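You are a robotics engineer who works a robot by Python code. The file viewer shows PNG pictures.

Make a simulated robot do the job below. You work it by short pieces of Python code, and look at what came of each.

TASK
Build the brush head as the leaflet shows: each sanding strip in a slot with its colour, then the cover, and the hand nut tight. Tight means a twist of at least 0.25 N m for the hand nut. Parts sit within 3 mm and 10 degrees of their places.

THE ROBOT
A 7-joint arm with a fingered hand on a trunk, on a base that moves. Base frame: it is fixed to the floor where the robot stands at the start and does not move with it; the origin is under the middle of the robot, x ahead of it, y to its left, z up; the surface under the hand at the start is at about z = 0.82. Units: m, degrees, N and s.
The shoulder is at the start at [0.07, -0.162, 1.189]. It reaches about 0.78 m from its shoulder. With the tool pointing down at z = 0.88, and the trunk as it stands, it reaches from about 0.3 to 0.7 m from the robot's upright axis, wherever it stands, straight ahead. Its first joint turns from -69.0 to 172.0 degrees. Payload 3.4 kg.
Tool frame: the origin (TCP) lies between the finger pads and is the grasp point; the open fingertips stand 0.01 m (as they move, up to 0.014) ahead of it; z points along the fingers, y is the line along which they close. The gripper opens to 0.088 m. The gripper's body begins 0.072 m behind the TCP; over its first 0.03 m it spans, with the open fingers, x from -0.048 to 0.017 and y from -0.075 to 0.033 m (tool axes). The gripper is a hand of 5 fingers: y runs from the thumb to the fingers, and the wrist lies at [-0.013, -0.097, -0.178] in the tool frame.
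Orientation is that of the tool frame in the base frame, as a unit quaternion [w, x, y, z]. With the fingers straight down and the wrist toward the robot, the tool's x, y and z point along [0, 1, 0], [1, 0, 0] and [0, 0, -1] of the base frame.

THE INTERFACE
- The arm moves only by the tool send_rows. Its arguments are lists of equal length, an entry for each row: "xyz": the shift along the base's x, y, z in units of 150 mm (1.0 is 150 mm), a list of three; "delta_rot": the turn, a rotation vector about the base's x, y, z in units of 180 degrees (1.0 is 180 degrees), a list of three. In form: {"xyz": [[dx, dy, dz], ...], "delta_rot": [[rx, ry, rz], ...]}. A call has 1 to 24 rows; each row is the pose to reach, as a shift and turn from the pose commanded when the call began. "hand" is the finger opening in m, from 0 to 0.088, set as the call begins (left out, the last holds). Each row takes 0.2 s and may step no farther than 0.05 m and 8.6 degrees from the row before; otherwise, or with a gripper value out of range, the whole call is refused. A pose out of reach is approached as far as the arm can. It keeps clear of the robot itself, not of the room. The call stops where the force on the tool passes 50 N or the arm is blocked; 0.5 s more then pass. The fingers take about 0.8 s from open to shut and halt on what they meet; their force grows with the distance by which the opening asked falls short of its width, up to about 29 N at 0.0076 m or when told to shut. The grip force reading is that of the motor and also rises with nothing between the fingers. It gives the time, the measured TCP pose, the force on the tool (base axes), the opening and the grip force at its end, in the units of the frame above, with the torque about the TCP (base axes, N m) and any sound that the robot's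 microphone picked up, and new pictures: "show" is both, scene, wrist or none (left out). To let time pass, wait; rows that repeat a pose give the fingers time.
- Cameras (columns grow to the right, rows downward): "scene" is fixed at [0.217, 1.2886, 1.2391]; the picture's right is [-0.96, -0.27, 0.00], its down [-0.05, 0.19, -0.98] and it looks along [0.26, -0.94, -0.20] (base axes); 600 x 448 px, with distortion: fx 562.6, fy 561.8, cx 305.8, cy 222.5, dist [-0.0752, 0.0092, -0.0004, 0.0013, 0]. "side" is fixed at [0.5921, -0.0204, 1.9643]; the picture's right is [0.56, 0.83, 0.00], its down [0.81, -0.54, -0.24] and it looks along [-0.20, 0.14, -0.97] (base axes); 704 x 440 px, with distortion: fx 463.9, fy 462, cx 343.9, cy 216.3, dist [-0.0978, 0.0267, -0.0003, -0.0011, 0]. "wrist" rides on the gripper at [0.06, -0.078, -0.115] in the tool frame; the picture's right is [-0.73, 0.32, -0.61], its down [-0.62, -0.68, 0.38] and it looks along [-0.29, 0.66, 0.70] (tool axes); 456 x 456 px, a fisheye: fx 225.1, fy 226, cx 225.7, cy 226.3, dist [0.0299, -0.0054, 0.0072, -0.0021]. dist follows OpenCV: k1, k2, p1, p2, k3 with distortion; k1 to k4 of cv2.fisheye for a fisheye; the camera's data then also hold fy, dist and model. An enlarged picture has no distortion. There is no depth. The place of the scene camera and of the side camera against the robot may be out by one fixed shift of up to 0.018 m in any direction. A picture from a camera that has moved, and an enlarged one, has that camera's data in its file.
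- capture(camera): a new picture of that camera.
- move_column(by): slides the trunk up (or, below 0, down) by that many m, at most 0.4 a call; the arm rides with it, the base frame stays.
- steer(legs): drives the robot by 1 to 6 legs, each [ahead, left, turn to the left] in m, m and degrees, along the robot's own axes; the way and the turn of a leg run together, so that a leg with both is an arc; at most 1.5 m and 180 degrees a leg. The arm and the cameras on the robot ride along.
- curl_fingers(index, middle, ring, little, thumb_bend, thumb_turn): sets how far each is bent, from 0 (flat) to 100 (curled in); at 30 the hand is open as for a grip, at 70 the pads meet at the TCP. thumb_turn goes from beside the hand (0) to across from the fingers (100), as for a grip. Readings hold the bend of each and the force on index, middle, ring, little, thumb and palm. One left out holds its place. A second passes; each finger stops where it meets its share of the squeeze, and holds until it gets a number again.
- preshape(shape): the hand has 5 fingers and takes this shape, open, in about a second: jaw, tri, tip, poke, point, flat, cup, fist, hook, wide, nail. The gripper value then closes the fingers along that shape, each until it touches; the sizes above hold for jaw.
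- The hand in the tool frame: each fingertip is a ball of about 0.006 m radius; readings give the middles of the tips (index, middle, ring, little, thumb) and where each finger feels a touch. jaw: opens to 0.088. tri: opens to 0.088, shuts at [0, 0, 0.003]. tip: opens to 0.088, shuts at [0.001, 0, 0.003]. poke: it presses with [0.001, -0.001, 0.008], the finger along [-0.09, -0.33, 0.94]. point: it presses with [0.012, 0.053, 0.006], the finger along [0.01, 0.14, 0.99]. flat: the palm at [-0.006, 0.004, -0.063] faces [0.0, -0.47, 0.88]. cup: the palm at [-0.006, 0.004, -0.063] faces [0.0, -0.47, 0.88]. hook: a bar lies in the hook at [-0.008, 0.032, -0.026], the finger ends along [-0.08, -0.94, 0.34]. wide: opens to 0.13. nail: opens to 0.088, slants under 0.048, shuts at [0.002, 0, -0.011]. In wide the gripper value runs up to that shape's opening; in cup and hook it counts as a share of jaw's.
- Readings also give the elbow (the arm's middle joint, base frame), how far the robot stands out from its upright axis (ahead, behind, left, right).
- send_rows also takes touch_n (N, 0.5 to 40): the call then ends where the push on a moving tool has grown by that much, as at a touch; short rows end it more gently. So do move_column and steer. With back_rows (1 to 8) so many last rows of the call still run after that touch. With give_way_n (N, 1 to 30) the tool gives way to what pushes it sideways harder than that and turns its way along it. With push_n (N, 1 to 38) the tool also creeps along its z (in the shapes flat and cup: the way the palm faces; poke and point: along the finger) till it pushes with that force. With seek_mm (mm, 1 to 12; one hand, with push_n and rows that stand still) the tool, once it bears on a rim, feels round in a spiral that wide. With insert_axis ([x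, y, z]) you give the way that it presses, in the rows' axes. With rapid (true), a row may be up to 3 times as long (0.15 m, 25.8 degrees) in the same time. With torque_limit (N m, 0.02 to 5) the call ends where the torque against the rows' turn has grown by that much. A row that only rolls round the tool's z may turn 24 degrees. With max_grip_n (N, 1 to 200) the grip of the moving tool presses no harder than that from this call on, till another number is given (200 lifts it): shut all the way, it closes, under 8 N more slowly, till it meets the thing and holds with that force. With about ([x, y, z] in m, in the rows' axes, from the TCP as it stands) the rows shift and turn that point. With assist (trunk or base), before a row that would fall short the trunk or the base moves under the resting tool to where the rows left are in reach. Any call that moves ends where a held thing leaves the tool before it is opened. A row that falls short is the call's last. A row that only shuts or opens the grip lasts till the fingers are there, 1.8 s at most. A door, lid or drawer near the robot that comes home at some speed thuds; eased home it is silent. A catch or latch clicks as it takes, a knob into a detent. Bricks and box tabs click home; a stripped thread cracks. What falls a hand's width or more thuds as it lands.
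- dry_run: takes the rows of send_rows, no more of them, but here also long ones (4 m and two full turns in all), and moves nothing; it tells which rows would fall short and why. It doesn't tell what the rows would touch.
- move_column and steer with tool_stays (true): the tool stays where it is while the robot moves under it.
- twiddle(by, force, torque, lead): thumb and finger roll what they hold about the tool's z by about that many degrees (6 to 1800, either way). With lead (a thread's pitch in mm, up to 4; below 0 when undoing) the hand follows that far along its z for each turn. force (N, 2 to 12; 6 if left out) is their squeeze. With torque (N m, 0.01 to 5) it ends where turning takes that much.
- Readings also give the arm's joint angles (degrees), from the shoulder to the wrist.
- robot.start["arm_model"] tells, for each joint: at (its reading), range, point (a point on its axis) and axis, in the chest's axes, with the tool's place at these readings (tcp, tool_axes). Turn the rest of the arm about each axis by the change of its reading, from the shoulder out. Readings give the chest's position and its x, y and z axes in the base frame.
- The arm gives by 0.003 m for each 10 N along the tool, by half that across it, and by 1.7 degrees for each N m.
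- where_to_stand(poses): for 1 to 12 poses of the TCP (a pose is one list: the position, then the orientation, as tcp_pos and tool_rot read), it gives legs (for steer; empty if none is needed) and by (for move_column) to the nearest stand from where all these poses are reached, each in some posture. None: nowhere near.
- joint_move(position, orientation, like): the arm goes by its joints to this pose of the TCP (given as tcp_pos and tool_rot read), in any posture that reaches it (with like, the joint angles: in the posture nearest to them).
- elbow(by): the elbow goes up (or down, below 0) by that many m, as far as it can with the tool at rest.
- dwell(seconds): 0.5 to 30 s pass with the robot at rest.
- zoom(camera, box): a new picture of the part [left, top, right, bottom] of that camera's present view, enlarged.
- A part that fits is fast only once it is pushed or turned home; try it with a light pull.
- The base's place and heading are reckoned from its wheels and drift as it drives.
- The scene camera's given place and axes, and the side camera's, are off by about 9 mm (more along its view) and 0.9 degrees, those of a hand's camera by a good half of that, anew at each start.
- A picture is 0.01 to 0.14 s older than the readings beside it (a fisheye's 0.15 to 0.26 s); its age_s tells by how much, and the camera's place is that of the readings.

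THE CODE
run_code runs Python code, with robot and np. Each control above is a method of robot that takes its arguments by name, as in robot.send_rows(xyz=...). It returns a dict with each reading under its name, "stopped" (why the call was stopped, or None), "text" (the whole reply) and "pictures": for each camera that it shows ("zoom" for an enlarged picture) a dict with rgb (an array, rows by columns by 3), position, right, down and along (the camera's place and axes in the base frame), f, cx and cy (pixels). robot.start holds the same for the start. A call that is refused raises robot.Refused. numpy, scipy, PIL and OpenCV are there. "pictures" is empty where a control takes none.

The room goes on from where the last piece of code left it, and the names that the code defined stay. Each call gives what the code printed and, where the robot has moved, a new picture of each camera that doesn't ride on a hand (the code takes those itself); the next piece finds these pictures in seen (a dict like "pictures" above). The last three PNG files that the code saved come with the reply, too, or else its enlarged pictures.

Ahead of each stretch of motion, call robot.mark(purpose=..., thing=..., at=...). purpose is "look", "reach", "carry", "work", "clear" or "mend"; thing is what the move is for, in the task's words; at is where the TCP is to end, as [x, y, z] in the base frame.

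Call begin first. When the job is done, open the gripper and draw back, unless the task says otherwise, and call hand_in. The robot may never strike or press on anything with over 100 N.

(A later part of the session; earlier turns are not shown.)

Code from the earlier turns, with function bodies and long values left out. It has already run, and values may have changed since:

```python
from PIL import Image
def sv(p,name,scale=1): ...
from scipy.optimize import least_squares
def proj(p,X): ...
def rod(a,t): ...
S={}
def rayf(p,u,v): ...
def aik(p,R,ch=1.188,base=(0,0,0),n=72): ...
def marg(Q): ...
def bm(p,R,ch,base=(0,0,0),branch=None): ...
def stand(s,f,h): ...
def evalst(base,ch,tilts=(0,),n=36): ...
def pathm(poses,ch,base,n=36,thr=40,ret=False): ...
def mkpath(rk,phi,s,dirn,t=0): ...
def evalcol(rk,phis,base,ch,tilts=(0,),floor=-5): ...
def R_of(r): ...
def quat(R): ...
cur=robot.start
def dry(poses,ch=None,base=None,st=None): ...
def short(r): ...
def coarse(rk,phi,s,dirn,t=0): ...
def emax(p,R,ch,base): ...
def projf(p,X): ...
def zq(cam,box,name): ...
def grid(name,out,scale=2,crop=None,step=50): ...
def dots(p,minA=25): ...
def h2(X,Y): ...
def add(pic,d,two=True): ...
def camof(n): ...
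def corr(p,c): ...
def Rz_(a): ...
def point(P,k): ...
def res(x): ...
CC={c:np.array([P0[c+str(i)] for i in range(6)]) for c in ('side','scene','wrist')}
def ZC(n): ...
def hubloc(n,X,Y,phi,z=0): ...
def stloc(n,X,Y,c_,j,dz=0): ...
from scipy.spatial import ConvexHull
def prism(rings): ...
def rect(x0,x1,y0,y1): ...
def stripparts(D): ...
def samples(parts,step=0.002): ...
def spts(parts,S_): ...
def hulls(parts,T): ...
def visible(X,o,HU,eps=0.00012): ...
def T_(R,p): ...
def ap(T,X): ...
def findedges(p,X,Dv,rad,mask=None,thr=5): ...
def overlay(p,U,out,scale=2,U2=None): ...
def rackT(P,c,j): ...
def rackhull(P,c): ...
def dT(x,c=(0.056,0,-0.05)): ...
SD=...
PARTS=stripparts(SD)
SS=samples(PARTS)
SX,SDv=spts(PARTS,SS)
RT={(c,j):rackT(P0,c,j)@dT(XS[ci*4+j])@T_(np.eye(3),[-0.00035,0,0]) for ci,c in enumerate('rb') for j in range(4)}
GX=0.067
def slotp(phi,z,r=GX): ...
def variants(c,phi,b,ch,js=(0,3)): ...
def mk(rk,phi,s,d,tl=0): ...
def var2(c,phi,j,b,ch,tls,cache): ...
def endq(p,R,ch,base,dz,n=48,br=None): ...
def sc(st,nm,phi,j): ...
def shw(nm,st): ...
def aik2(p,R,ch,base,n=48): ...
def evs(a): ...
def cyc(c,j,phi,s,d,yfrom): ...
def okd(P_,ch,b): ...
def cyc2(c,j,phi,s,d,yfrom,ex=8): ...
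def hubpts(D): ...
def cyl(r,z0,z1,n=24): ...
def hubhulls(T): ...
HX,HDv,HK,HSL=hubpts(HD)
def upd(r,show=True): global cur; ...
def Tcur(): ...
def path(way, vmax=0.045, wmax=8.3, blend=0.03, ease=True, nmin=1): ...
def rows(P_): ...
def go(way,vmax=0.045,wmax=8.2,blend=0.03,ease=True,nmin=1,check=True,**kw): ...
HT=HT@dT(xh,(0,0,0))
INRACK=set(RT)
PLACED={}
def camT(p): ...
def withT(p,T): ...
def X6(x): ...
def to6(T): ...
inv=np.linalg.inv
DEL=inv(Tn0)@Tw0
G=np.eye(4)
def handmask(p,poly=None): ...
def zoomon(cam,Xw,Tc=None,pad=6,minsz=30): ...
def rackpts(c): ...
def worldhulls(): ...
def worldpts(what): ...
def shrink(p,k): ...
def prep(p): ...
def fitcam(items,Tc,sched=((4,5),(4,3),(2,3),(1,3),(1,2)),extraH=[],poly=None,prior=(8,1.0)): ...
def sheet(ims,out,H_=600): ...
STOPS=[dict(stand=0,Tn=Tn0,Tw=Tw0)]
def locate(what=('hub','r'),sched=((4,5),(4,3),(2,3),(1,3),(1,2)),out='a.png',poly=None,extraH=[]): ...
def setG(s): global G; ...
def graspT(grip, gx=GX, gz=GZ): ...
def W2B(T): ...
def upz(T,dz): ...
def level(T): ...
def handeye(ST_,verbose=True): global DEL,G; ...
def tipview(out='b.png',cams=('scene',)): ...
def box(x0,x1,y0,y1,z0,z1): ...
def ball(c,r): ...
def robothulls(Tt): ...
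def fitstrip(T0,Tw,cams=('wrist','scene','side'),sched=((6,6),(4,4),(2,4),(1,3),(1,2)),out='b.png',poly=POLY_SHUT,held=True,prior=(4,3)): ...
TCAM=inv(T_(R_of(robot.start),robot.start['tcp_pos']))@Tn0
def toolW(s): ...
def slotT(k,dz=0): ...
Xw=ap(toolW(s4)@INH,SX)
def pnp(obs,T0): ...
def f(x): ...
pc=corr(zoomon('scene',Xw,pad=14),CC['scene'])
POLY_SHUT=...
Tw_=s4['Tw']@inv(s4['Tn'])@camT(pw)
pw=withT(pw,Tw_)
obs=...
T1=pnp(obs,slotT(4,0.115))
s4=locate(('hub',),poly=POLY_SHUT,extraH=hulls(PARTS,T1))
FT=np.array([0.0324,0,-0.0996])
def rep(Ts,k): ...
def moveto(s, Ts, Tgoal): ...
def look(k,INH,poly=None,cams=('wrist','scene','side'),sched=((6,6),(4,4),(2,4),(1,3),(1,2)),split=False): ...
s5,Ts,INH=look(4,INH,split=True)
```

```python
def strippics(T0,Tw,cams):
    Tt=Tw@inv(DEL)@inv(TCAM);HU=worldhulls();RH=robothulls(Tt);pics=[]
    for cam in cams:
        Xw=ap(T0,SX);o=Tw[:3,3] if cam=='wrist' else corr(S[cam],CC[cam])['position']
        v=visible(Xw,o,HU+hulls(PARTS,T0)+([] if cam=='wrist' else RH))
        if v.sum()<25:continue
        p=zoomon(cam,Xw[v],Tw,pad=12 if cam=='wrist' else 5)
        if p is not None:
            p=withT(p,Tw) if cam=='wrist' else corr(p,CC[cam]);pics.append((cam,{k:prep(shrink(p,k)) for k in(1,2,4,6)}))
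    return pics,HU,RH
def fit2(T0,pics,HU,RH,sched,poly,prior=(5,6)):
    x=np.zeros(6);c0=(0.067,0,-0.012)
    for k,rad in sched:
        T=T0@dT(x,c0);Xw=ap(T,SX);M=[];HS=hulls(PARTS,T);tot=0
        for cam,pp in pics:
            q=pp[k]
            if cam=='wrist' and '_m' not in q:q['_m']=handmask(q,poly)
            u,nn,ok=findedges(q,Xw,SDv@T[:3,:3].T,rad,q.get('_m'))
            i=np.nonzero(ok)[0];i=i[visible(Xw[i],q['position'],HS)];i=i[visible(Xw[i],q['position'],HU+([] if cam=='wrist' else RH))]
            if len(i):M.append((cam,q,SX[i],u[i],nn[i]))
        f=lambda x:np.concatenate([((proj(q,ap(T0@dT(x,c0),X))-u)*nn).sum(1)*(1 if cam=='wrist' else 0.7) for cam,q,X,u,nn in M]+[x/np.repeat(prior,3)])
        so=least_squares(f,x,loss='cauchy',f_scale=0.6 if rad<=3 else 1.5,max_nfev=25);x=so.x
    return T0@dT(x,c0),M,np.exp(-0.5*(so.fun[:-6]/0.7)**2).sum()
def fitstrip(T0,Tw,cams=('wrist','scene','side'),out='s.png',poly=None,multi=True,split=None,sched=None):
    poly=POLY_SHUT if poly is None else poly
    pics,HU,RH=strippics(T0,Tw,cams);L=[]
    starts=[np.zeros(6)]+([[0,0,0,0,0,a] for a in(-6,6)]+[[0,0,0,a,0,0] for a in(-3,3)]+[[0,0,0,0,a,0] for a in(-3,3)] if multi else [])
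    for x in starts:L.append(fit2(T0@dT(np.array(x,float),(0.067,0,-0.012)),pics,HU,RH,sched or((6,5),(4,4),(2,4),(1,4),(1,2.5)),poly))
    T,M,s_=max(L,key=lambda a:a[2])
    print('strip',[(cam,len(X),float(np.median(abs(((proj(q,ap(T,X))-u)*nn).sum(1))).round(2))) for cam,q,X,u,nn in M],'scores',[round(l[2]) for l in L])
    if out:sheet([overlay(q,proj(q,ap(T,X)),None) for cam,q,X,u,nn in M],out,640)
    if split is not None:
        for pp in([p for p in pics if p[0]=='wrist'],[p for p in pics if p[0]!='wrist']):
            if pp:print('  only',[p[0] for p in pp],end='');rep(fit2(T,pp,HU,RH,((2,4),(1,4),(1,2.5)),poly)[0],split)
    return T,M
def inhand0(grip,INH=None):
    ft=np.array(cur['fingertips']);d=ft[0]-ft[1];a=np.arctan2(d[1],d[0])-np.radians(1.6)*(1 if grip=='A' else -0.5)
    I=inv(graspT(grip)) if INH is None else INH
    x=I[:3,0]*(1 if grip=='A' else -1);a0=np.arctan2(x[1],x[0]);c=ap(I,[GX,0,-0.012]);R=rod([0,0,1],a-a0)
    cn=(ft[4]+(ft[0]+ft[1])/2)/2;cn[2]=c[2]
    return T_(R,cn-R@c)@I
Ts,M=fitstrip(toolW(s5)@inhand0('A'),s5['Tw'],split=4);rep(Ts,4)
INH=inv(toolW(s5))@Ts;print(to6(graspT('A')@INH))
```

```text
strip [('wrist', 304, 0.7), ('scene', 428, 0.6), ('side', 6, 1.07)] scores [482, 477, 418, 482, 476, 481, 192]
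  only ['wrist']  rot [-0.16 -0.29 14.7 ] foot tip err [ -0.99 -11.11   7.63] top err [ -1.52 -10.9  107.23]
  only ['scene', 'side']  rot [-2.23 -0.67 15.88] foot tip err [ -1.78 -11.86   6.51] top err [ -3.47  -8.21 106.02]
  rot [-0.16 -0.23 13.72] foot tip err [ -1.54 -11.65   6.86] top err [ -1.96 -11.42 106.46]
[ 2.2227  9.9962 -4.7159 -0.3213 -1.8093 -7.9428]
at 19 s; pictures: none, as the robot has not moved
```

```python
def go(way,vmax=0.045,wmax=8.2,blend=0.03,ease=True,nmin=1,check=True,hold=0,**kw):
    P_=path(way,vmax,wmax,blend,ease,nmin);P_=P_+[P_[-1]]*hold
    if check:
        t=short(robot.dry_run(**rows(P_ if len(P_)<=24 else P_[::-1][::2][::-1])))
        if not t.startswith('every'):raise RuntimeError(t)
    nch=int(np.ceil(len(P_)/24));Tb=Tcur()
    for ix in np.array_split(np.arange(len(P_)),nch):
        r=upd(robot.send_rows(**rows([P_[i] for i in ix]),**kw));kw.pop('hand',None)
        if r['stopped']:break
    return r
def look(k,INH,grip='A',poly=None,cams=('wrist','scene','side'),what=('hub',)):
    poly=POLY_SHUT if poly is None else poly
    I0=inhand0(grip,INH)
    s=locate(what,poly=poly,extraH=hulls(PARTS,G@Tcur()@I0),out='a.png');setG(s)
    Ts,M=fitstrip(toolW(s)@I0,s['Tw'],cams=cams,poly=poly,split=k);rep(Ts,k);s['SM']=M
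    I=inv(toolW(s))@Ts;print('  in hand moved',to6(inv(INH@T_(np.eye(3),FT))@I@T_(np.eye(3),FT)).round(2),'vs nominal',to6(graspT(grip)@I@T_(np.eye(3),[GX,0,0])).round(1));return s,Ts,I
go([moveto(s5,Ts,slotT(4,0.106))],vmax=0.01,wmax=7,hold=2);print(cur['finger forces'],cur['fingertips'])
s6,Ts,INH=look(4,INH,what=('hub','r'))
```

```text
t 20.4 stop None tcp [0.3759, 0.0745, 1.0715] yaw 83.8 F [0.9, 0.1, -0.4] w 0.0045 gf 12.3 q [78.6, 56.4, -119.6, 136.1, 48.4, -32.9, 8.1] ch 1.4109
{'mean force': [-0.07, 0.24, -0.61], 'touch': [[0.0071, 0.004, 0.003], [-0.0061, 0.0041, 0.0024], None, None, [-0.0007, -0.0083, 0.003]], "joints allow a turn about the tool's z of": [20.0, -20.0]}
[2.8, 9.2, 0.1, 0.0, 11.9, 0.0] [[0.0072, 0.0081, 0.0033], [-0.0063, 0.0069, 0.0027], [-0.0215, -0.0026, -0.0554], [-0.0314, -0.0058, -0.06], [-0.0004, -0.0126, 0.0035]]
n [313, 736] med 0.26 cam change [-2.18  0.23  0.23  0.24 -0.03 -0.23]
strip [('wrist', 323, 0.58), ('scene', 424, 0.34), ('side', 56, 1.4)] scores [556, 374, 559, 558, 476, 557, 510]
  only ['wrist']  rot [ 0.83 -0.49  8.95] foot tip err [ 1.52 -2.89  6.06] top err [  0.79  -4.4  105.65]
  only ['scene', 'side']  rot [ 0.8  -0.26  7.74] foot tip err [ 1.36 -4.18  5.98] top err [  1.    -5.6  105.57]
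  rot [ 0.76 -0.32  9.13] foot tip err [ 1.1  -3.79  5.53] top err [  0.64  -5.15 105.12]
  in hand moved [ 0.22 -3.84 -0.5   0.83 -0.47  8.69] vs nominal [67.7  0.7 -2.8  0.3 -2.3  0.8]
at 20 s; pictures: scene, side, a.png
```

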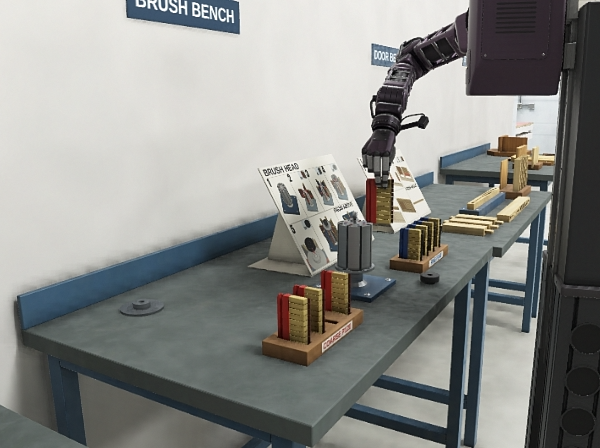

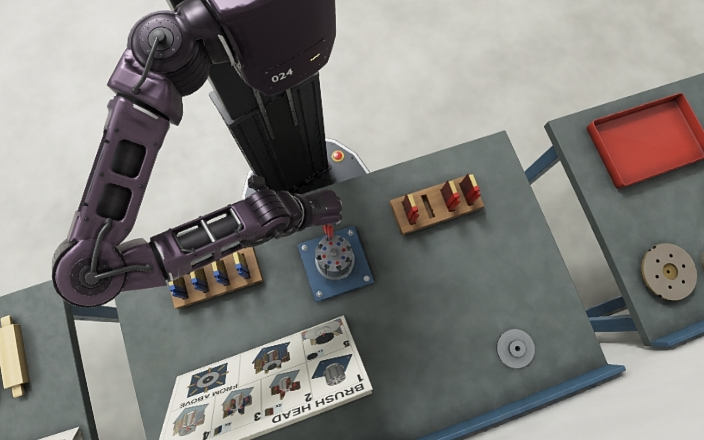

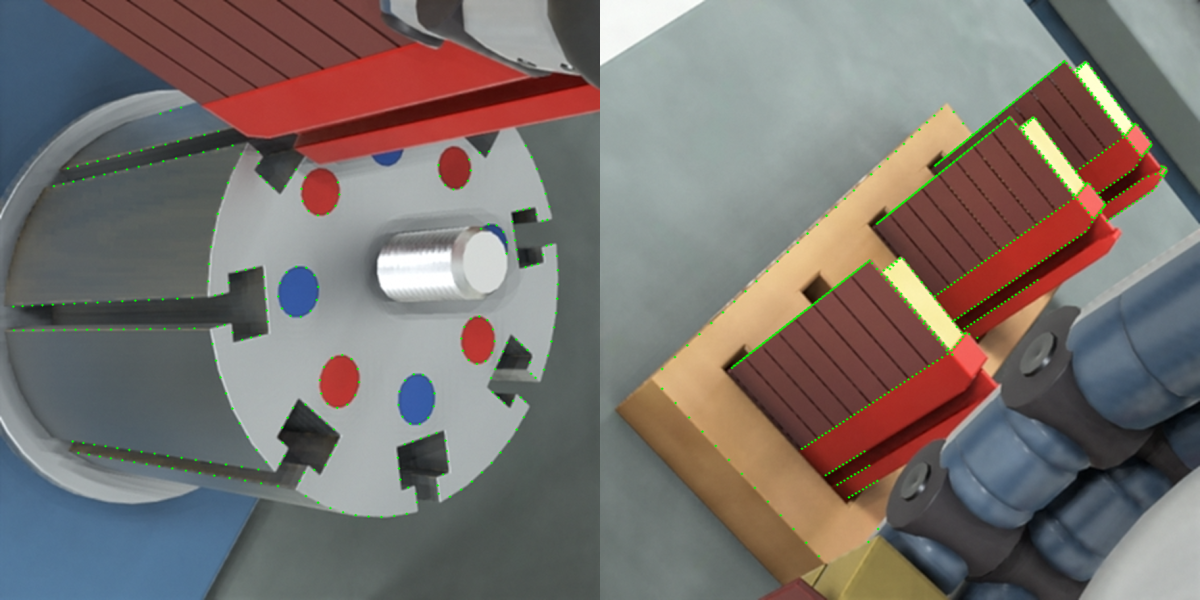

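```python
Image.open('s.png').save('s1.png')
pics,HU,RH=strippics(Ts,s6['Tw'],('wrist','scene'));D=dict(SD);dk=['L','bt','fl1','b1','f0','f1','s0','fy1','be','fc','sc'];x=np.zeros(6);T0=Ts.copy()
for rad in(5,3,2.5):
    parts=stripparts(D);X,Dv=spts(parts,SS);T=T0@dT(x);M=[]
    for cam,pp in pics:
        q=pp[1];u,nn,ok=findedges(q,ap(T,X),Dv@T[:3,:3].T,rad,handmask(q,POLY_SHUT) if cam=='wrist' else None);ok&=visible(ap(T,X),q['position'],HU+hulls(parts,T)+([] if cam=='wrist' else RH));M.append((q,ok,u[ok],nn[ok]))
    def rs(z):
        DD=dict(D);DD.update(zip(dk,z[6:]));X=ap(T0@dT(z[:6]),spts(stripparts(DD),SS)[0])
        return np.concatenate([((proj(q,X[ok])-u)*nn).sum(1) for q,ok,u,nn in M]+[np.array([(DD[k]-SD[k])/(2 if k=='L' else 0.1) for k in dk])])
    so=least_squares(rs,np.r_[x,[D[k] for k in dk]],loss='cauchy',f_scale=0.6);x=so.x[:6];D.update(zip(dk,map(float,so.x[6:])));print(np.median(abs(so.fun)).round(2),x.round(2),{k:round(D[k],2) for k in dk})
X=ap(T0@dT(x),spts(stripparts(D),SS)[0]);overlay(M[0][0],proj(M[0][0],X[M[0][1]]),'b.png');overlay(M[1][0],proj(M[1][0],X[M[1][1]]),'c.png');rep(T0@dT(x),4)
```

```text
0.22 [-0.01  0.21  0.09 -0.12 -0.05 -0.09] {'L': 99.49, 'bt': 0.41, 'fl1': 88.84, 'b1': 82.9, 'f0': 29.36, 'f1': 35.14, 's0': 40.46, 'fy1': 5.0, 'be': -6.04, 'fc': 1.97, 'sc': 2.04}
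0.21 [-0.01  0.2   0.11 -0.13 -0.05 -0.03] {'L': 99.47, 'bt': 0.39, 'fl1': 88.84, 'b1': 82.86, 'f0': 29.36, 'f1': 35.14, 's0': 40.46, 'fy1': 4.98, 'be': -6.06, 'fc': 1.98, 'sc': 2.04}
0.21 [-0.01  0.19  0.11 -0.14 -0.05 -0.01] {'L': 99.45, 'bt': 0.38, 'fl1': 88.85, 'b1': 82.86, 'f0': 29.36, 'f1': 35.13, 's0': 40.47, 'fy1': 4.97, 'be': -6.07, 'fc': 1.97, 'sc': 2.04}
  rot [ 0.62 -0.39  9.12] foot tip err [ 1.12 -3.72  5.62] top err [  0.54  -4.85 105.21]
at 20 s; pictures: b.png, c.png
```

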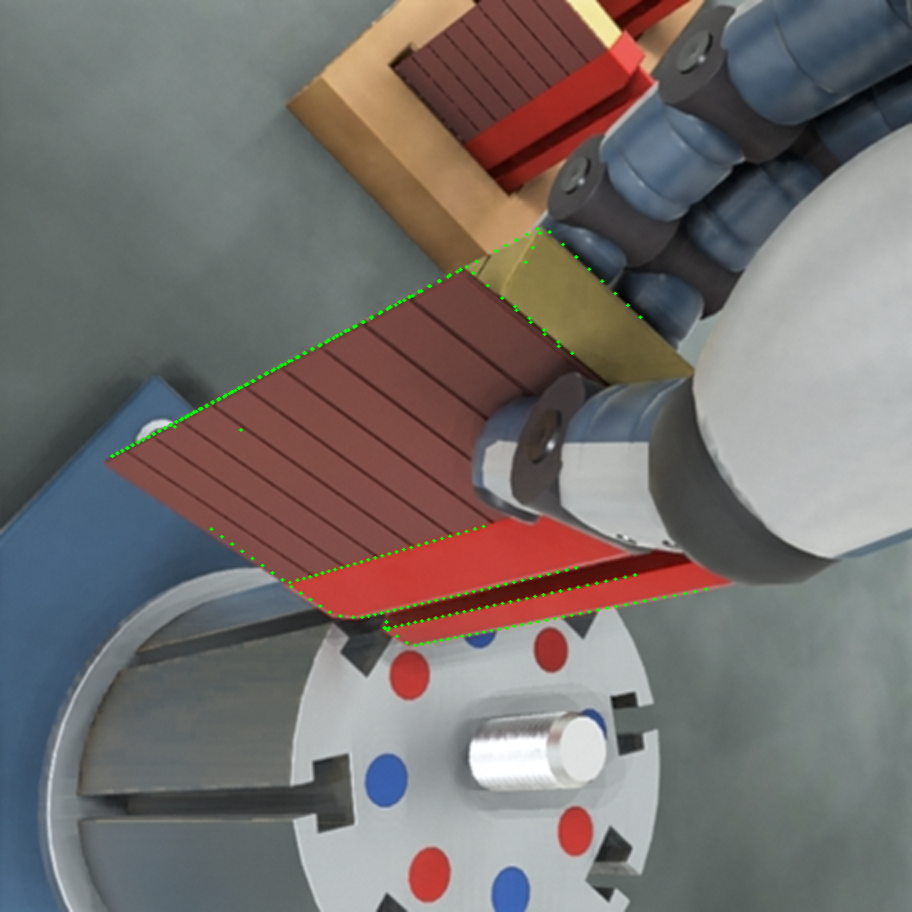

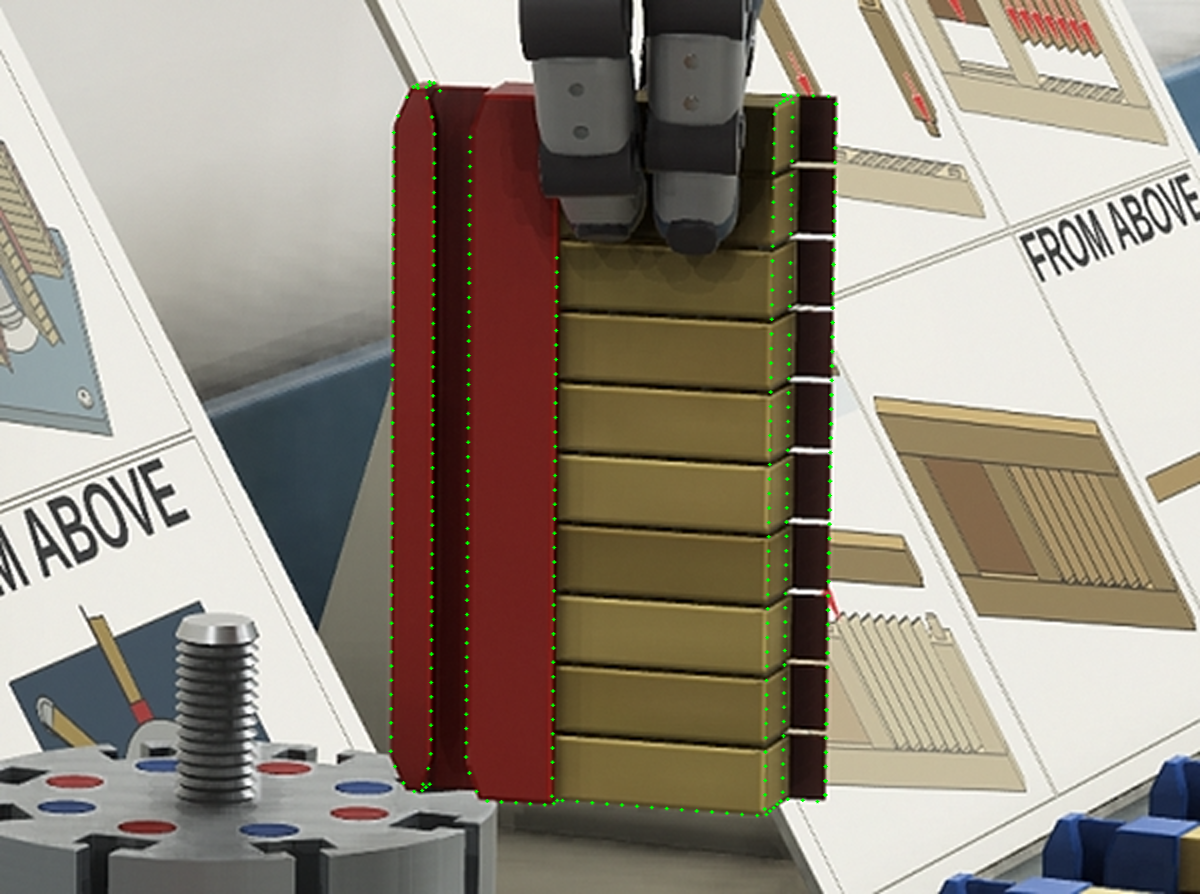

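```python
Ts=T0@dT(x)
SD.update(L=99.5,bt=0.45,fl1=88.75,b1=82.8,f0=29.4,f1=35.25,s0=40.5)
_sp=stripparts
def stripparts2(D):
    P_=_sp(D);P_[4]=(P_[4][0],[(2,3),(6,7),(2,6),(1,5),(0,1),(4,5),(1,2),(5,6)]);return P_
PARTS=stripparts2(SD);SS=samples(PARTS);SX,SDv=spts(PARTS,SS);SPART=np.array([s[0] for s in SS])
eqF=ConvexHull(PARTS[4][0]).equations;ONF=np.abs(SX@eqF[:,:3].T+eqF[:,3])<2e-6
def silok(T,o):
    ol=ap(inv(T),o);front=(eqF[:,:3]@ol+eqF[:,3])>0
    return (SPART!=4)|((ONF&front).any(1)&(ONF&~front).any(1))
def fit2(T0,pics,HU,RH,sched,poly,prior=(5,6)):
    x=np.zeros(6);c0=(0.067,0,-0.012)
    for k,rad in sched:
        T=T0@dT(x,c0);Xw=ap(T,SX);M=[];HS=hulls(PARTS,T)
        for cam,pp in pics:
            q=pp[k]
            if cam=='wrist' and '_m' not in q:q['_m']=handmask(q,poly)
            u,nn,ok=findedges(q,Xw,SDv@T[:3,:3].T,rad,q.get('_m'),thr=4);ok&=silok(T,q['position'])
            i=np.nonzero(ok)[0];i=i[visible(Xw[i],q['position'],HS)];i=i[visible(Xw[i],q['position'],HU+([] if cam=='wrist' else RH))]
            if len(i):M.append((cam,q,SX[i],u[i],nn[i]))
        f=lambda x:np.concatenate([((proj(q,ap(T0@dT(x,c0),X))-u)*nn).sum(1)*(1 if cam=='wrist' else 0.7) for cam,q,X,u,nn in M]+[x/np.repeat(prior,3)])
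        so=least_squares(f,x,loss='cauchy',f_scale=0.6 if rad<=3 else 1.5,max_nfev=25);x=so.x
    return T0@dT(x,c0),M,np.exp(-0.5*(so.fun[:-6]/0.7)**2).sum()
def worldpts(what):
    if what=='hub':
        k=~(np.isin(HSL,list(PLACED))&((HK==0)|(HK==2)));return ap(HT,HX[k]),HDv[k]@HT[:3,:3].T
    o=(G@Tcur()@TCAM)[:3,3]
    L=[(ap(RT[k],SX[silok(RT[k],o)]),SDv[silok(RT[k],o)]@RT[k][:3,:3].T) for k in INRACK if k[0]==what]+[rackpts(what)]
    return np.vstack([l[0] for l in L]),np.vstack([l[1] for l in L])
Ts,M=fitstrip(Ts,s6['Tw'],multi=False,split=4);rep(Ts,4);INH=inv(toolW(s6))@Ts
STOPS.append(s6);handeye(STOPS);setG(s6);INH=inv(toolW(s6))@Ts
go([moveto(s6,Ts,slotT(4,0.1025))],vmax=0.01,wmax=7,hold=2);print(cur['finger forces'],cur['fingertips'])
s7,Ts,INH=look(4,INH,what=('hub','r'));Image.open('s.png').save('s2.png')
```

```text
strip [('wrist', 277, 0.36), ('scene', 381, 0.27), ('side', 64, 0.48)] scores [570]
  only ['wrist']  rot [ 0.87 -0.53  9.15] foot tip err [ 1.47 -3.18  5.61] top err [  0.66  -4.77 105.2 ]
  only ['scene', 'side']  rot [ 0.74 -0.32  9.11] foot tip err [ 1.17 -4.07  5.76] top err [  0.71  -5.4  105.35]
  rot [ 0.61 -0.33  9.33] foot tip err [ 1.11 -4.01  5.58] top err [  0.61  -5.12 105.17]
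del [-0.17  5.03 -2.62 -0.34  0.2  -0.19] sd [1.85 1.22 2.1  0.08 0.07 0.09] z,scale [-0.15  0.17] G [ 4.    2.1  -0.09  1.88  3.49 -0.23]
[[-0.34  0.25  0.37  0.13  0.07  0.06]
 [ 0.1  -0.1   0.06  0.01  0.07  0.08]
 [ 0.07  0.33  0.72 -0.05 -0.05 -0.04]
 [-0.62 -0.11 -0.34 -0.06 -0.05 -0.07]
 [ 0.79 -0.47 -0.76 -0.02 -0.07 -0.01]]
t 21.5 stop None tcp [0.3772, 0.0736, 1.0685] yaw 74.2 F [0.1, 0.5, 0.5] w 0.0041 gf 11.8 q [70.2, 58.6, -112.7, 138.5, 36.0, -38.7, 22.0] ch 1.4109
{'mean force': [0.46, 0.25, -0.19], 'touch': [[0.0075, 0.004, 0.0033], [-0.0059, 0.0031, 0.0027], None, None, [-0.0004, -0.0075, 0.0036]], "joints allow a turn about the tool's z of": [10.0, -30.0]}
[2.6, 9.0, 0.0, 0.0, 11.6, 0.0] [[0.0084, 0.0081, 0.0031], [-0.0063, 0.0069, 0.0027], [-0.0215, -0.0026, -0.0554], [-0.0314, -0.0058, -0.06], [-0.0004, -0.012, 0.0026]]
n [262, 819] med 0.25 cam change [ 2.13  0.69 -1.38  0.1   0.03  0.08]
strip [('wrist', 239, 0.44), ('scene', 364, 0.32), ('side', 75, 0.42)] scores [556, 306, 556, 556, 516, 556, 558]
  only ['wrist']  rot [ 0.77  0.58 -1.09] foot tip err [-1.45  2.35  3.2 ] top err [ -0.46   1.   102.78]
  only ['scene', 'side']  rot [ 0.66  0.79 -0.9 ] foot tip err [-1.5   1.97  3.38] top err [ -0.13   0.8  102.97]
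  rot [ 0.67  0.75 -0.77] foot tip err [-1.55  2.04  3.37] top err [ -0.26   0.86 102.96]
  in hand moved [-0.35  1.3   0.45  0.53  0.67 -0.53] vs nominal [68.5  1.  -2.6  0.7 -1.6  0.4]
at 21 s; pictures: scene, side, a.png
```

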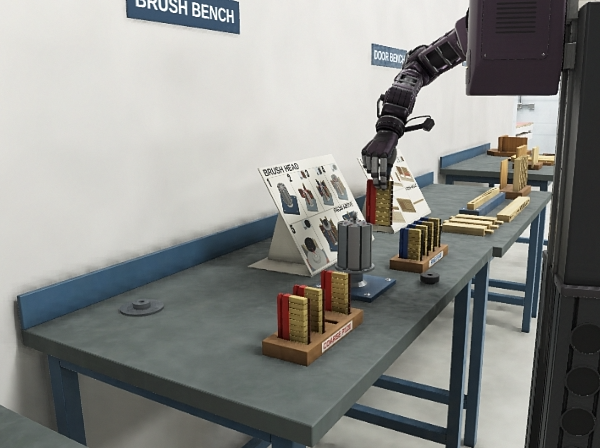

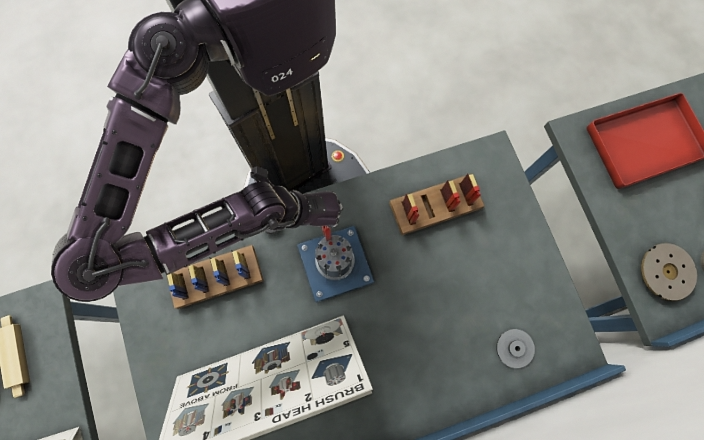

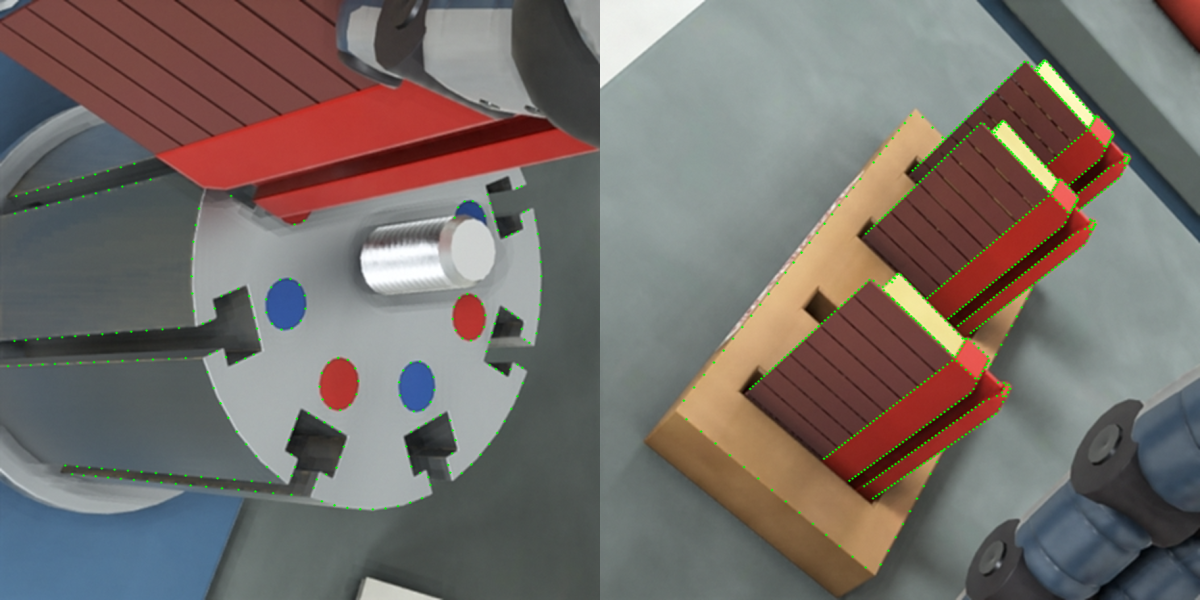

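```python
def insert(s,Ts,k,zs,**kw):
    P_=[moveto(s,Ts,slotT(k,z/1000)) for z in zs]
    t=short(robot.dry_run(**rows(P_)))
    if not t.startswith('every'):raise RuntimeError(t)
    return upd(robot.send_rows(**rows(P_),**kw))
r=insert(s7,Ts,4,[102.5,102,100,97.5,95,92,88,84,80],touch_n=2.5);print(cur['finger forces'],cur['wrist_torque'])
s8,Ts,INH=look(4,INH,what=('hub','r'));Image.open('s.png').save('s3.png')
```

```text
t 23.7 stop None tcp [0.376, 0.0746, 1.0466] yaw 74.8 F [-0.3, 0.0, 0.0] w 0.0054 gf 11.7 q [66.9, 57.8, -113.3, 134.8, 34.3, -34.9, 20.8] ch 1.4109
{'touch': [[0.0082, 0.0053, 0.0036], [-0.0071, 0.004, 0.0026], None, None, [0.0002, -0.0063, 0.0028]], "joints allow a turn about the tool's z of": [40.0, -30.0]}
[3.3, 9.6, 0.0, 0.0, 12.6, 0.0] [0.0, 0.0, 0.0]
n [250, 803] med 0.24 cam change [ 1.98 -0.    0.72  0.11 -0.05 -0.01]
strip [('wrist', 217, 0.41), ('scene', 341, 0.34), ('side', 44, 0.41)] scores [478, 271, 480, 480, 476, 489, 483]
  only ['wrist']  rot [-1.06  0.29 -2.84] foot tip err [  0.22  -0.06 -16.97] top err [ 0.76  1.78 82.61]
  only ['scene', 'side']  rot [-0.99  0.7  -2.77] foot tip err [  0.2   -0.13 -18.39] top err [ 1.45  1.56 81.18]
  rot [-1.45  0.48 -2.58] foot tip err [  0.24  -0.35 -17.73] top err [ 1.13  2.14 81.83]
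  in hand moved [-1.06 -0.67 -0.14 -1.43  0.69 -2.39] vs nominal [68.7  1.3 -3.2 -0.7 -0.9 -2. ]
at 24 s; pictures: scene, side, a.png
```

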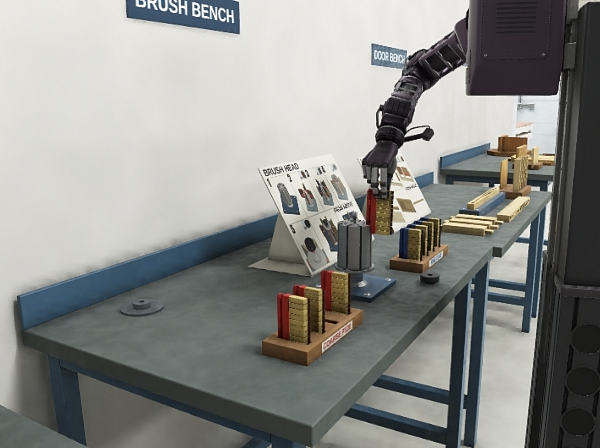

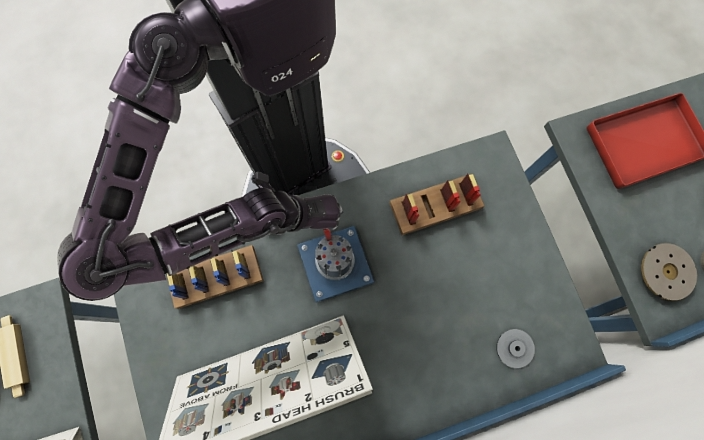

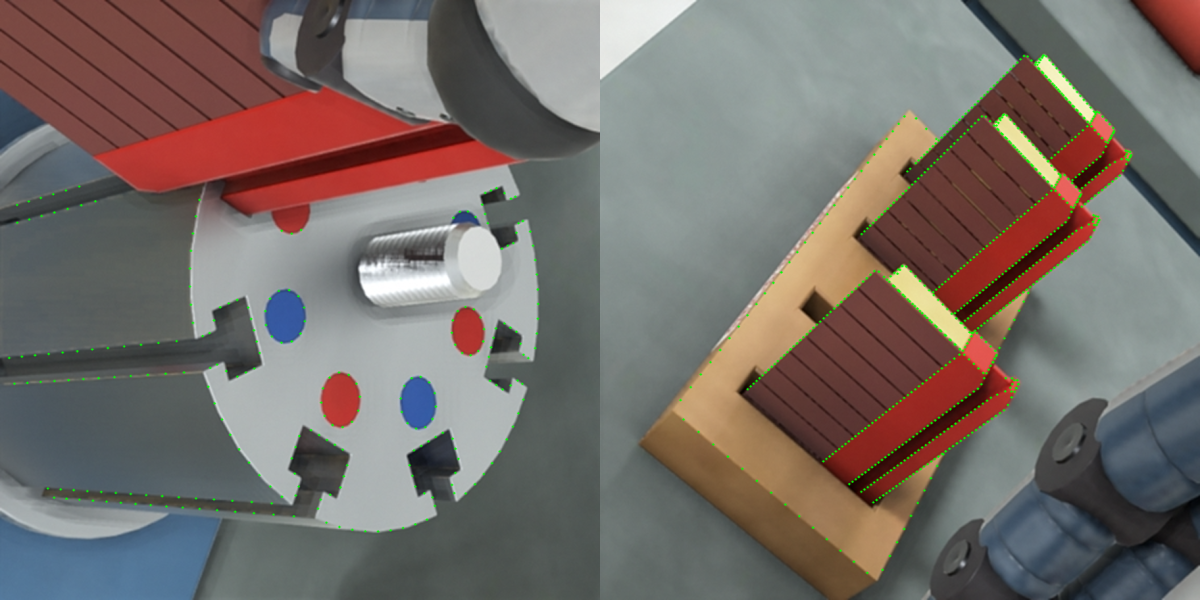

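```python
def pushdown(s,Ts,k,zend=-1.0,step=0.005,**kw):
    g=np.array([GX,0,-0.012]);a=ap(Ts,g);b=ap(slotT(k,zend/1000),g);Gs=s['Tw']@inv(s['Tn']@DEL);d=Gs[:3,:3].T@(b-a)
    n=int(np.ceil(-d[2]/step));p0=np.array(cur['tcp_pos']);R=R_of(cur)
    P_=[(p0+np.r_[d[:2]*min(1,(i+1)/4),d[2]*(i+1)/n],R) for i in range(n)]
    t=short(robot.dry_run(**rows(P_)))
    if not t.startswith('every'):raise RuntimeError(t)
    return upd(robot.send_rows(**rows(P_),**kw))
r=pushdown(s8,Ts,4,touch_n=3);print(cur['finger forces'],cur['wrist_torque'])
p=corr(zoomon('scene',ap(HT,cyl(90,-110,40))),CC['scene']);overlay(p,proj(p,ap(slotT(4),SX[::3])),'a.png')
sv(robot.capture(camera='wrist')['pictures']['wrist'],'c.png',2)
```

```text
t 27.9 stop stopped in row 17: the force on the tool changed by as much as was asked; the commanded pose now lies on the row's line, as far along as the tool got tcp [0.377, 0.0755, 0.9652] yaw 74.8 F [0.5, 0.2, 1.7] w 0.0054 gf 12.0 q [54.3, 52.4, -111.5, 120.0, 25.4, -26.9, 20.8] ch 1.4098
{'touch': [[0.0081, 0.005, 0.0027], [-0.008, 0.0044, 0.0029], None, None, [0.0, -0.0064, 0.0028]], "joints allow a turn about the tool's z of": [70.0, -20.0], 'stopped in row 17': "the force on the tool changed by as much as was asked; the commanded pose now lies on the row's line, as far along as the tool got"}
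[3.9, 8.5, 0.0, 0.0, 12.3, 0.1] [0.0, -0.02, -0.01]
at 28 s; pictures: scene, side, a.png, c.png
```

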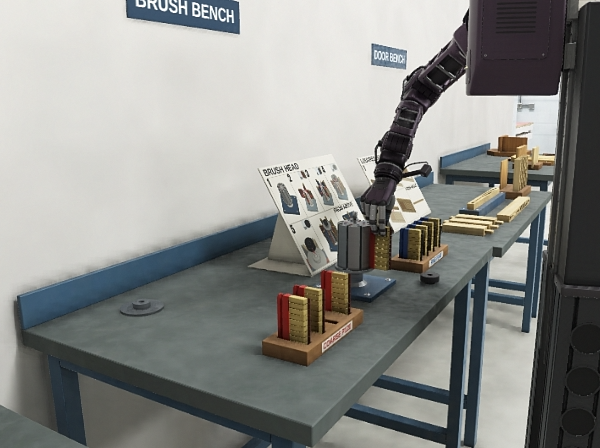

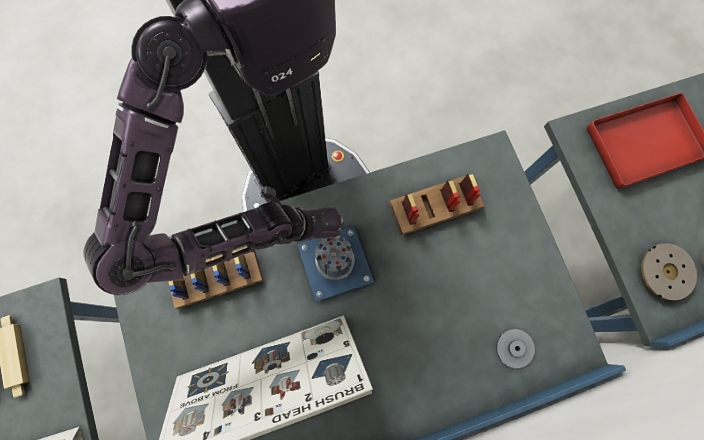

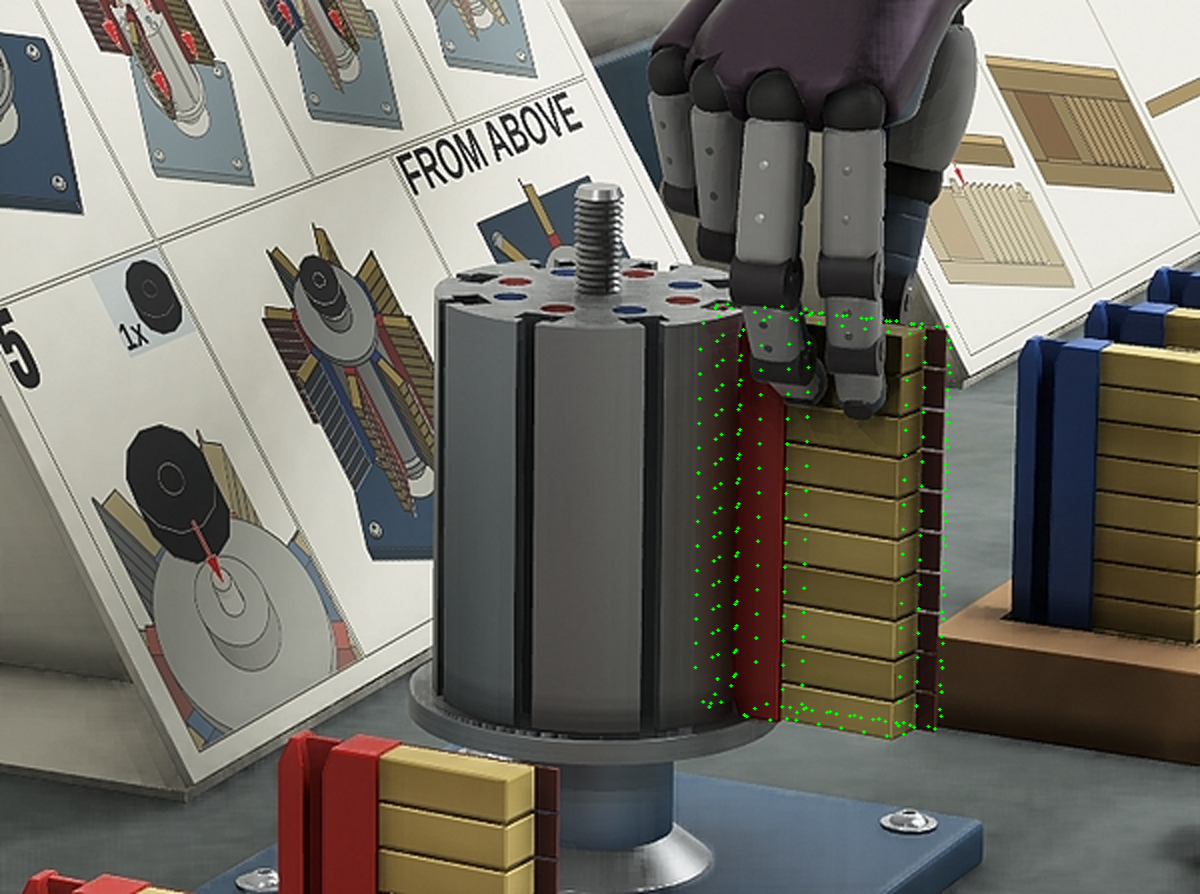

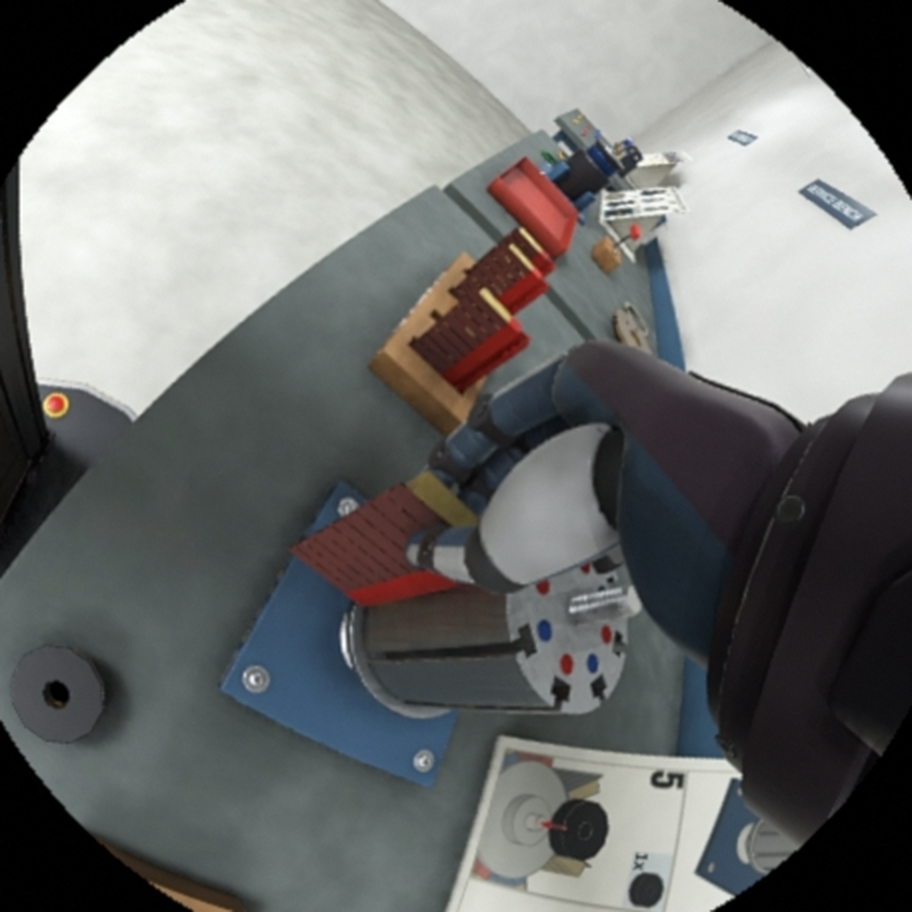

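```python
PLACED[4]=slotT(4)
STOPS+=[s7,s8];handeye(STOPS)
def gorel(way,pre=2,**kw):
    # first rows stand while the fingers open
    hold=kw.pop('hold',0);vmax=kw.pop('vmax',0.045);blend=kw.pop('blend',0.025)
    P_=[(np.array(cur['tcp_pos']),R_of(cur))]*pre+path(way,vmax,8.2,blend);P_+=[P_[-1]]*hold
    t=short(robot.dry_run(**rows(P_ if len(P_)<=24 else P_[::-1][::2][::-1])))
    if not t.startswith('every'):raise RuntimeError(t)
    return P_
def run(P_,**kw):
    nch=int(np.ceil(len(P_)/24))
    for ix in np.array_split(np.arange(len(P_)),nch):
        r=upd(robot.send_rows(**rows([P_[i] for i in ix]),**kw));kw.pop('hand',None)
        if r['stopped']:break
    return r
def here(dz=0):return (np.array(cur['tcp_pos'])+[0,0,dz],R_of(cur))
def shut(n=8,rows_=1):
    upd(robot.send_rows(xyz=[[0,0,0]]*rows_,delta_rot=[[0,0,0]]*rows_,hand=0.0,max_grip_n=n));print(cur['finger forces'],cur['fingertips'])
Tg=level(RT['r',0])@graspT('A')
robot.mark(purpose="clear",thing="red sanding strip",at=here(0.045)[0].tolist())
run(gorel([here(0.04)],blend=0),hand=0.032) if False else None
P_=gorel([here(0.055),W2B(upz(Tg,0.065)),W2B(Tg)]);print(len(P_),np.array([p for p,R in P_]))
```

```text
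del [ 0.09  4.84 -2.44 -0.48  0.29  0.01] sd [1.83 1.21 2.08 0.07 0.05 0.07] z,scale [0.05 0.04] G [4.28 0.78 0.14 3.   1.26 0.04]
[[-0.14  0.12  0.13  0.14  0.08  0.09]
 [ 0.46 -0.16 -0.09  0.04  0.06  0.08]
 [ 0.25  0.22  0.49 -0.02 -0.06 -0.04]
 [-0.43 -0.18 -0.58 -0.03 -0.05 -0.07]
 [ 1.82  0.32 -0.71  0.02 -0.07 -0.  ]
 [-0.06 -0.19  0.73 -0.05 -0.04 -0.08]
 [-1.9  -0.21  0.08 -0.06  0.04  0.01]]
11 [[0.377  0.0755 0.9652]
 [0.377  0.0755 0.9652]
 [0.377  0.0755 0.9867]
 [0.3823 0.0958 1.0159]
 [0.3929 0.1368 1.0078]
 [0.4036 0.1777 0.9995]
 [0.4142 0.2186 0.9912]
 [0.4249 0.2595 0.9826]
 [0.4299 0.2787 0.9485]
 [0.4299 0.2787 0.9248]
 [0.4299 0.2787 0.914 ]]
at 28 s; pictures: scene, side
```

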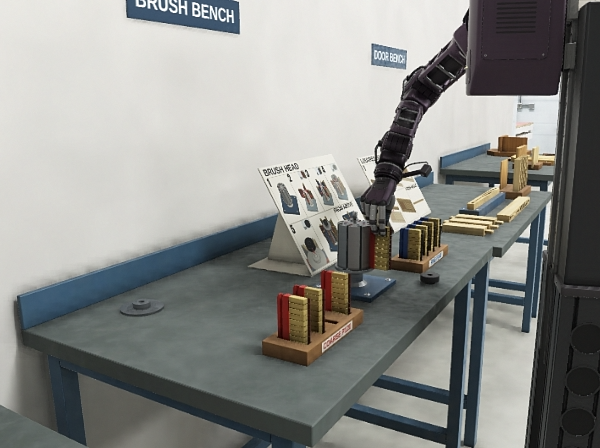

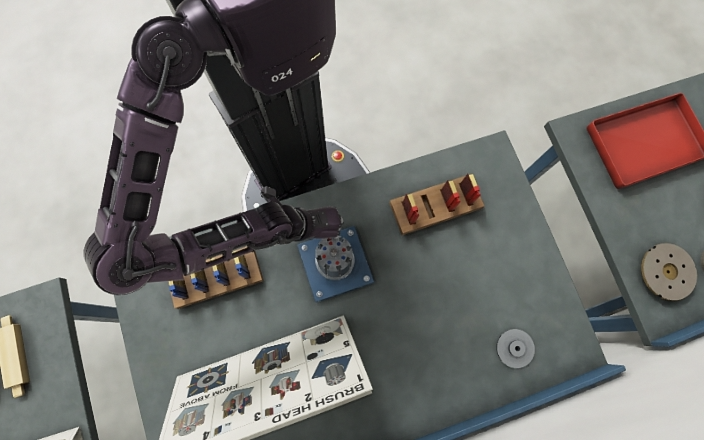

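```python
def release(dz=0.04,hand=0.032,thing="red sanding strip"):
    robot.mark(purpose="clear",thing=thing,at=here(dz)[0].tolist())
    return run([here(0),here(0),here(dz*0.25),here(dz*0.6),here(dz)],hand=hand)
def reachplan(Tg,via=[],pre=0.04):
    P_=path(via+[W2B(upz(Tg,pre+0.025))],0.045,8.2,0.03)
    P_=P_[:-1]+[W2B(upz(Tg,z)) for z in(pre+0.012,pre-0.005,pre*0.45,pre*0.15,0)]
    return P_
def chk(P_):
    t=short(robot.dry_run(**rows(P_ if len(P_)<=24 else P_[::-1][::2][::-1])))
    if not t.startswith('every'):raise RuntimeError(t)
    return P_
release()
robot.mark(purpose="reach",thing="red sanding strip",at=W2B(Tg)[0].tolist())
P_=reachplan(Tg,[(np.array(cur['tcp_pos'])+[0.01,0.06,0.015],R_of(cur))]);run(chk(P_))
shut(8)
INRACK.discard(('r',0))
def atgrasp(key,grip):
    s=locate((key[0],),poly=POLY_SHUT,extraH=hulls(PARTS,RT[key]));setG(s)
    Ts,M=fitstrip(RT[key],s['Tw'],multi=False);I=inv(toolW(s))@Ts;print('vs nominal',to6(graspT(grip)@I@T_(np.eye(3),[GX,0,0])).round(1));return s,Ts,I
s9,Ts,INH=atgrasp(('r',0),'A');Image.open('s.png').save('b.png')
```

```text
t 30.3 stop None tcp [0.3779, 0.075, 1.0044] yaw 74.7 F [0.4, 0.2, 0.3] w 0.0329 gf 0.1 q [59.7, 55.2, -111.9, 127.2, 30.0, -31.0, 20.0] ch 1.4099
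{"joints allow a turn about the tool's z of": [60.0, -30.0]}
t 32.9 stop None tcp [0.4288, 0.2785, 0.9144] yaw 74.9 F [-1.5, -0.5, -0.5] w 0.0329 gf 0.1 q [51.2, 11.9, -107.0, 86.7, 33.9, -32.3, 25.0] ch 1.4097
{"joints allow a turn about the tool's z of": [80.0, -10.0]}
t 34.4 stop None tcp [0.429, 0.2783, 0.9145] yaw 74.9 F [1.1, 0.7, 0.2] w 0.0086 gf 8.1 q [51.2, 12.0, -107.0, 86.8, 33.8, -32.3, 25.1] ch 1.4097
{'mean force': [-0.26, -0.03, 0.25], 'touch': [[0.0066, 0.0056, 0.0028], [-0.0076, 0.0061, 0.0034], None, None, [-0.0002, -0.0062, 0.0016]], "joints allow a turn about the tool's z of": [80.0, -10.0]}
[3.0, 2.4, 0.0, 0.1, 5.4, 0.0] [[0.0072, 0.0097, 0.0027], [-0.0075, 0.0102, 0.0032], [-0.0205, -0.0058, -0.048], [-0.0304, -0.0066, -0.0537], [0.0, -0.0101, 0.0016]]
n [263] med 0.25 cam change [ 1.1  -0.28 -0.39  0.18 -0.3   0.1 ]
strip [('wrist', 159, 0.44), ('scene', 213, 0.4), ('side', 27, 0.45)] scores [311]
vs nominal [66.6  0.7 -3.  -0.3 -0.6  0.6]
at 34 s; pictures: scene, side, a.png
```

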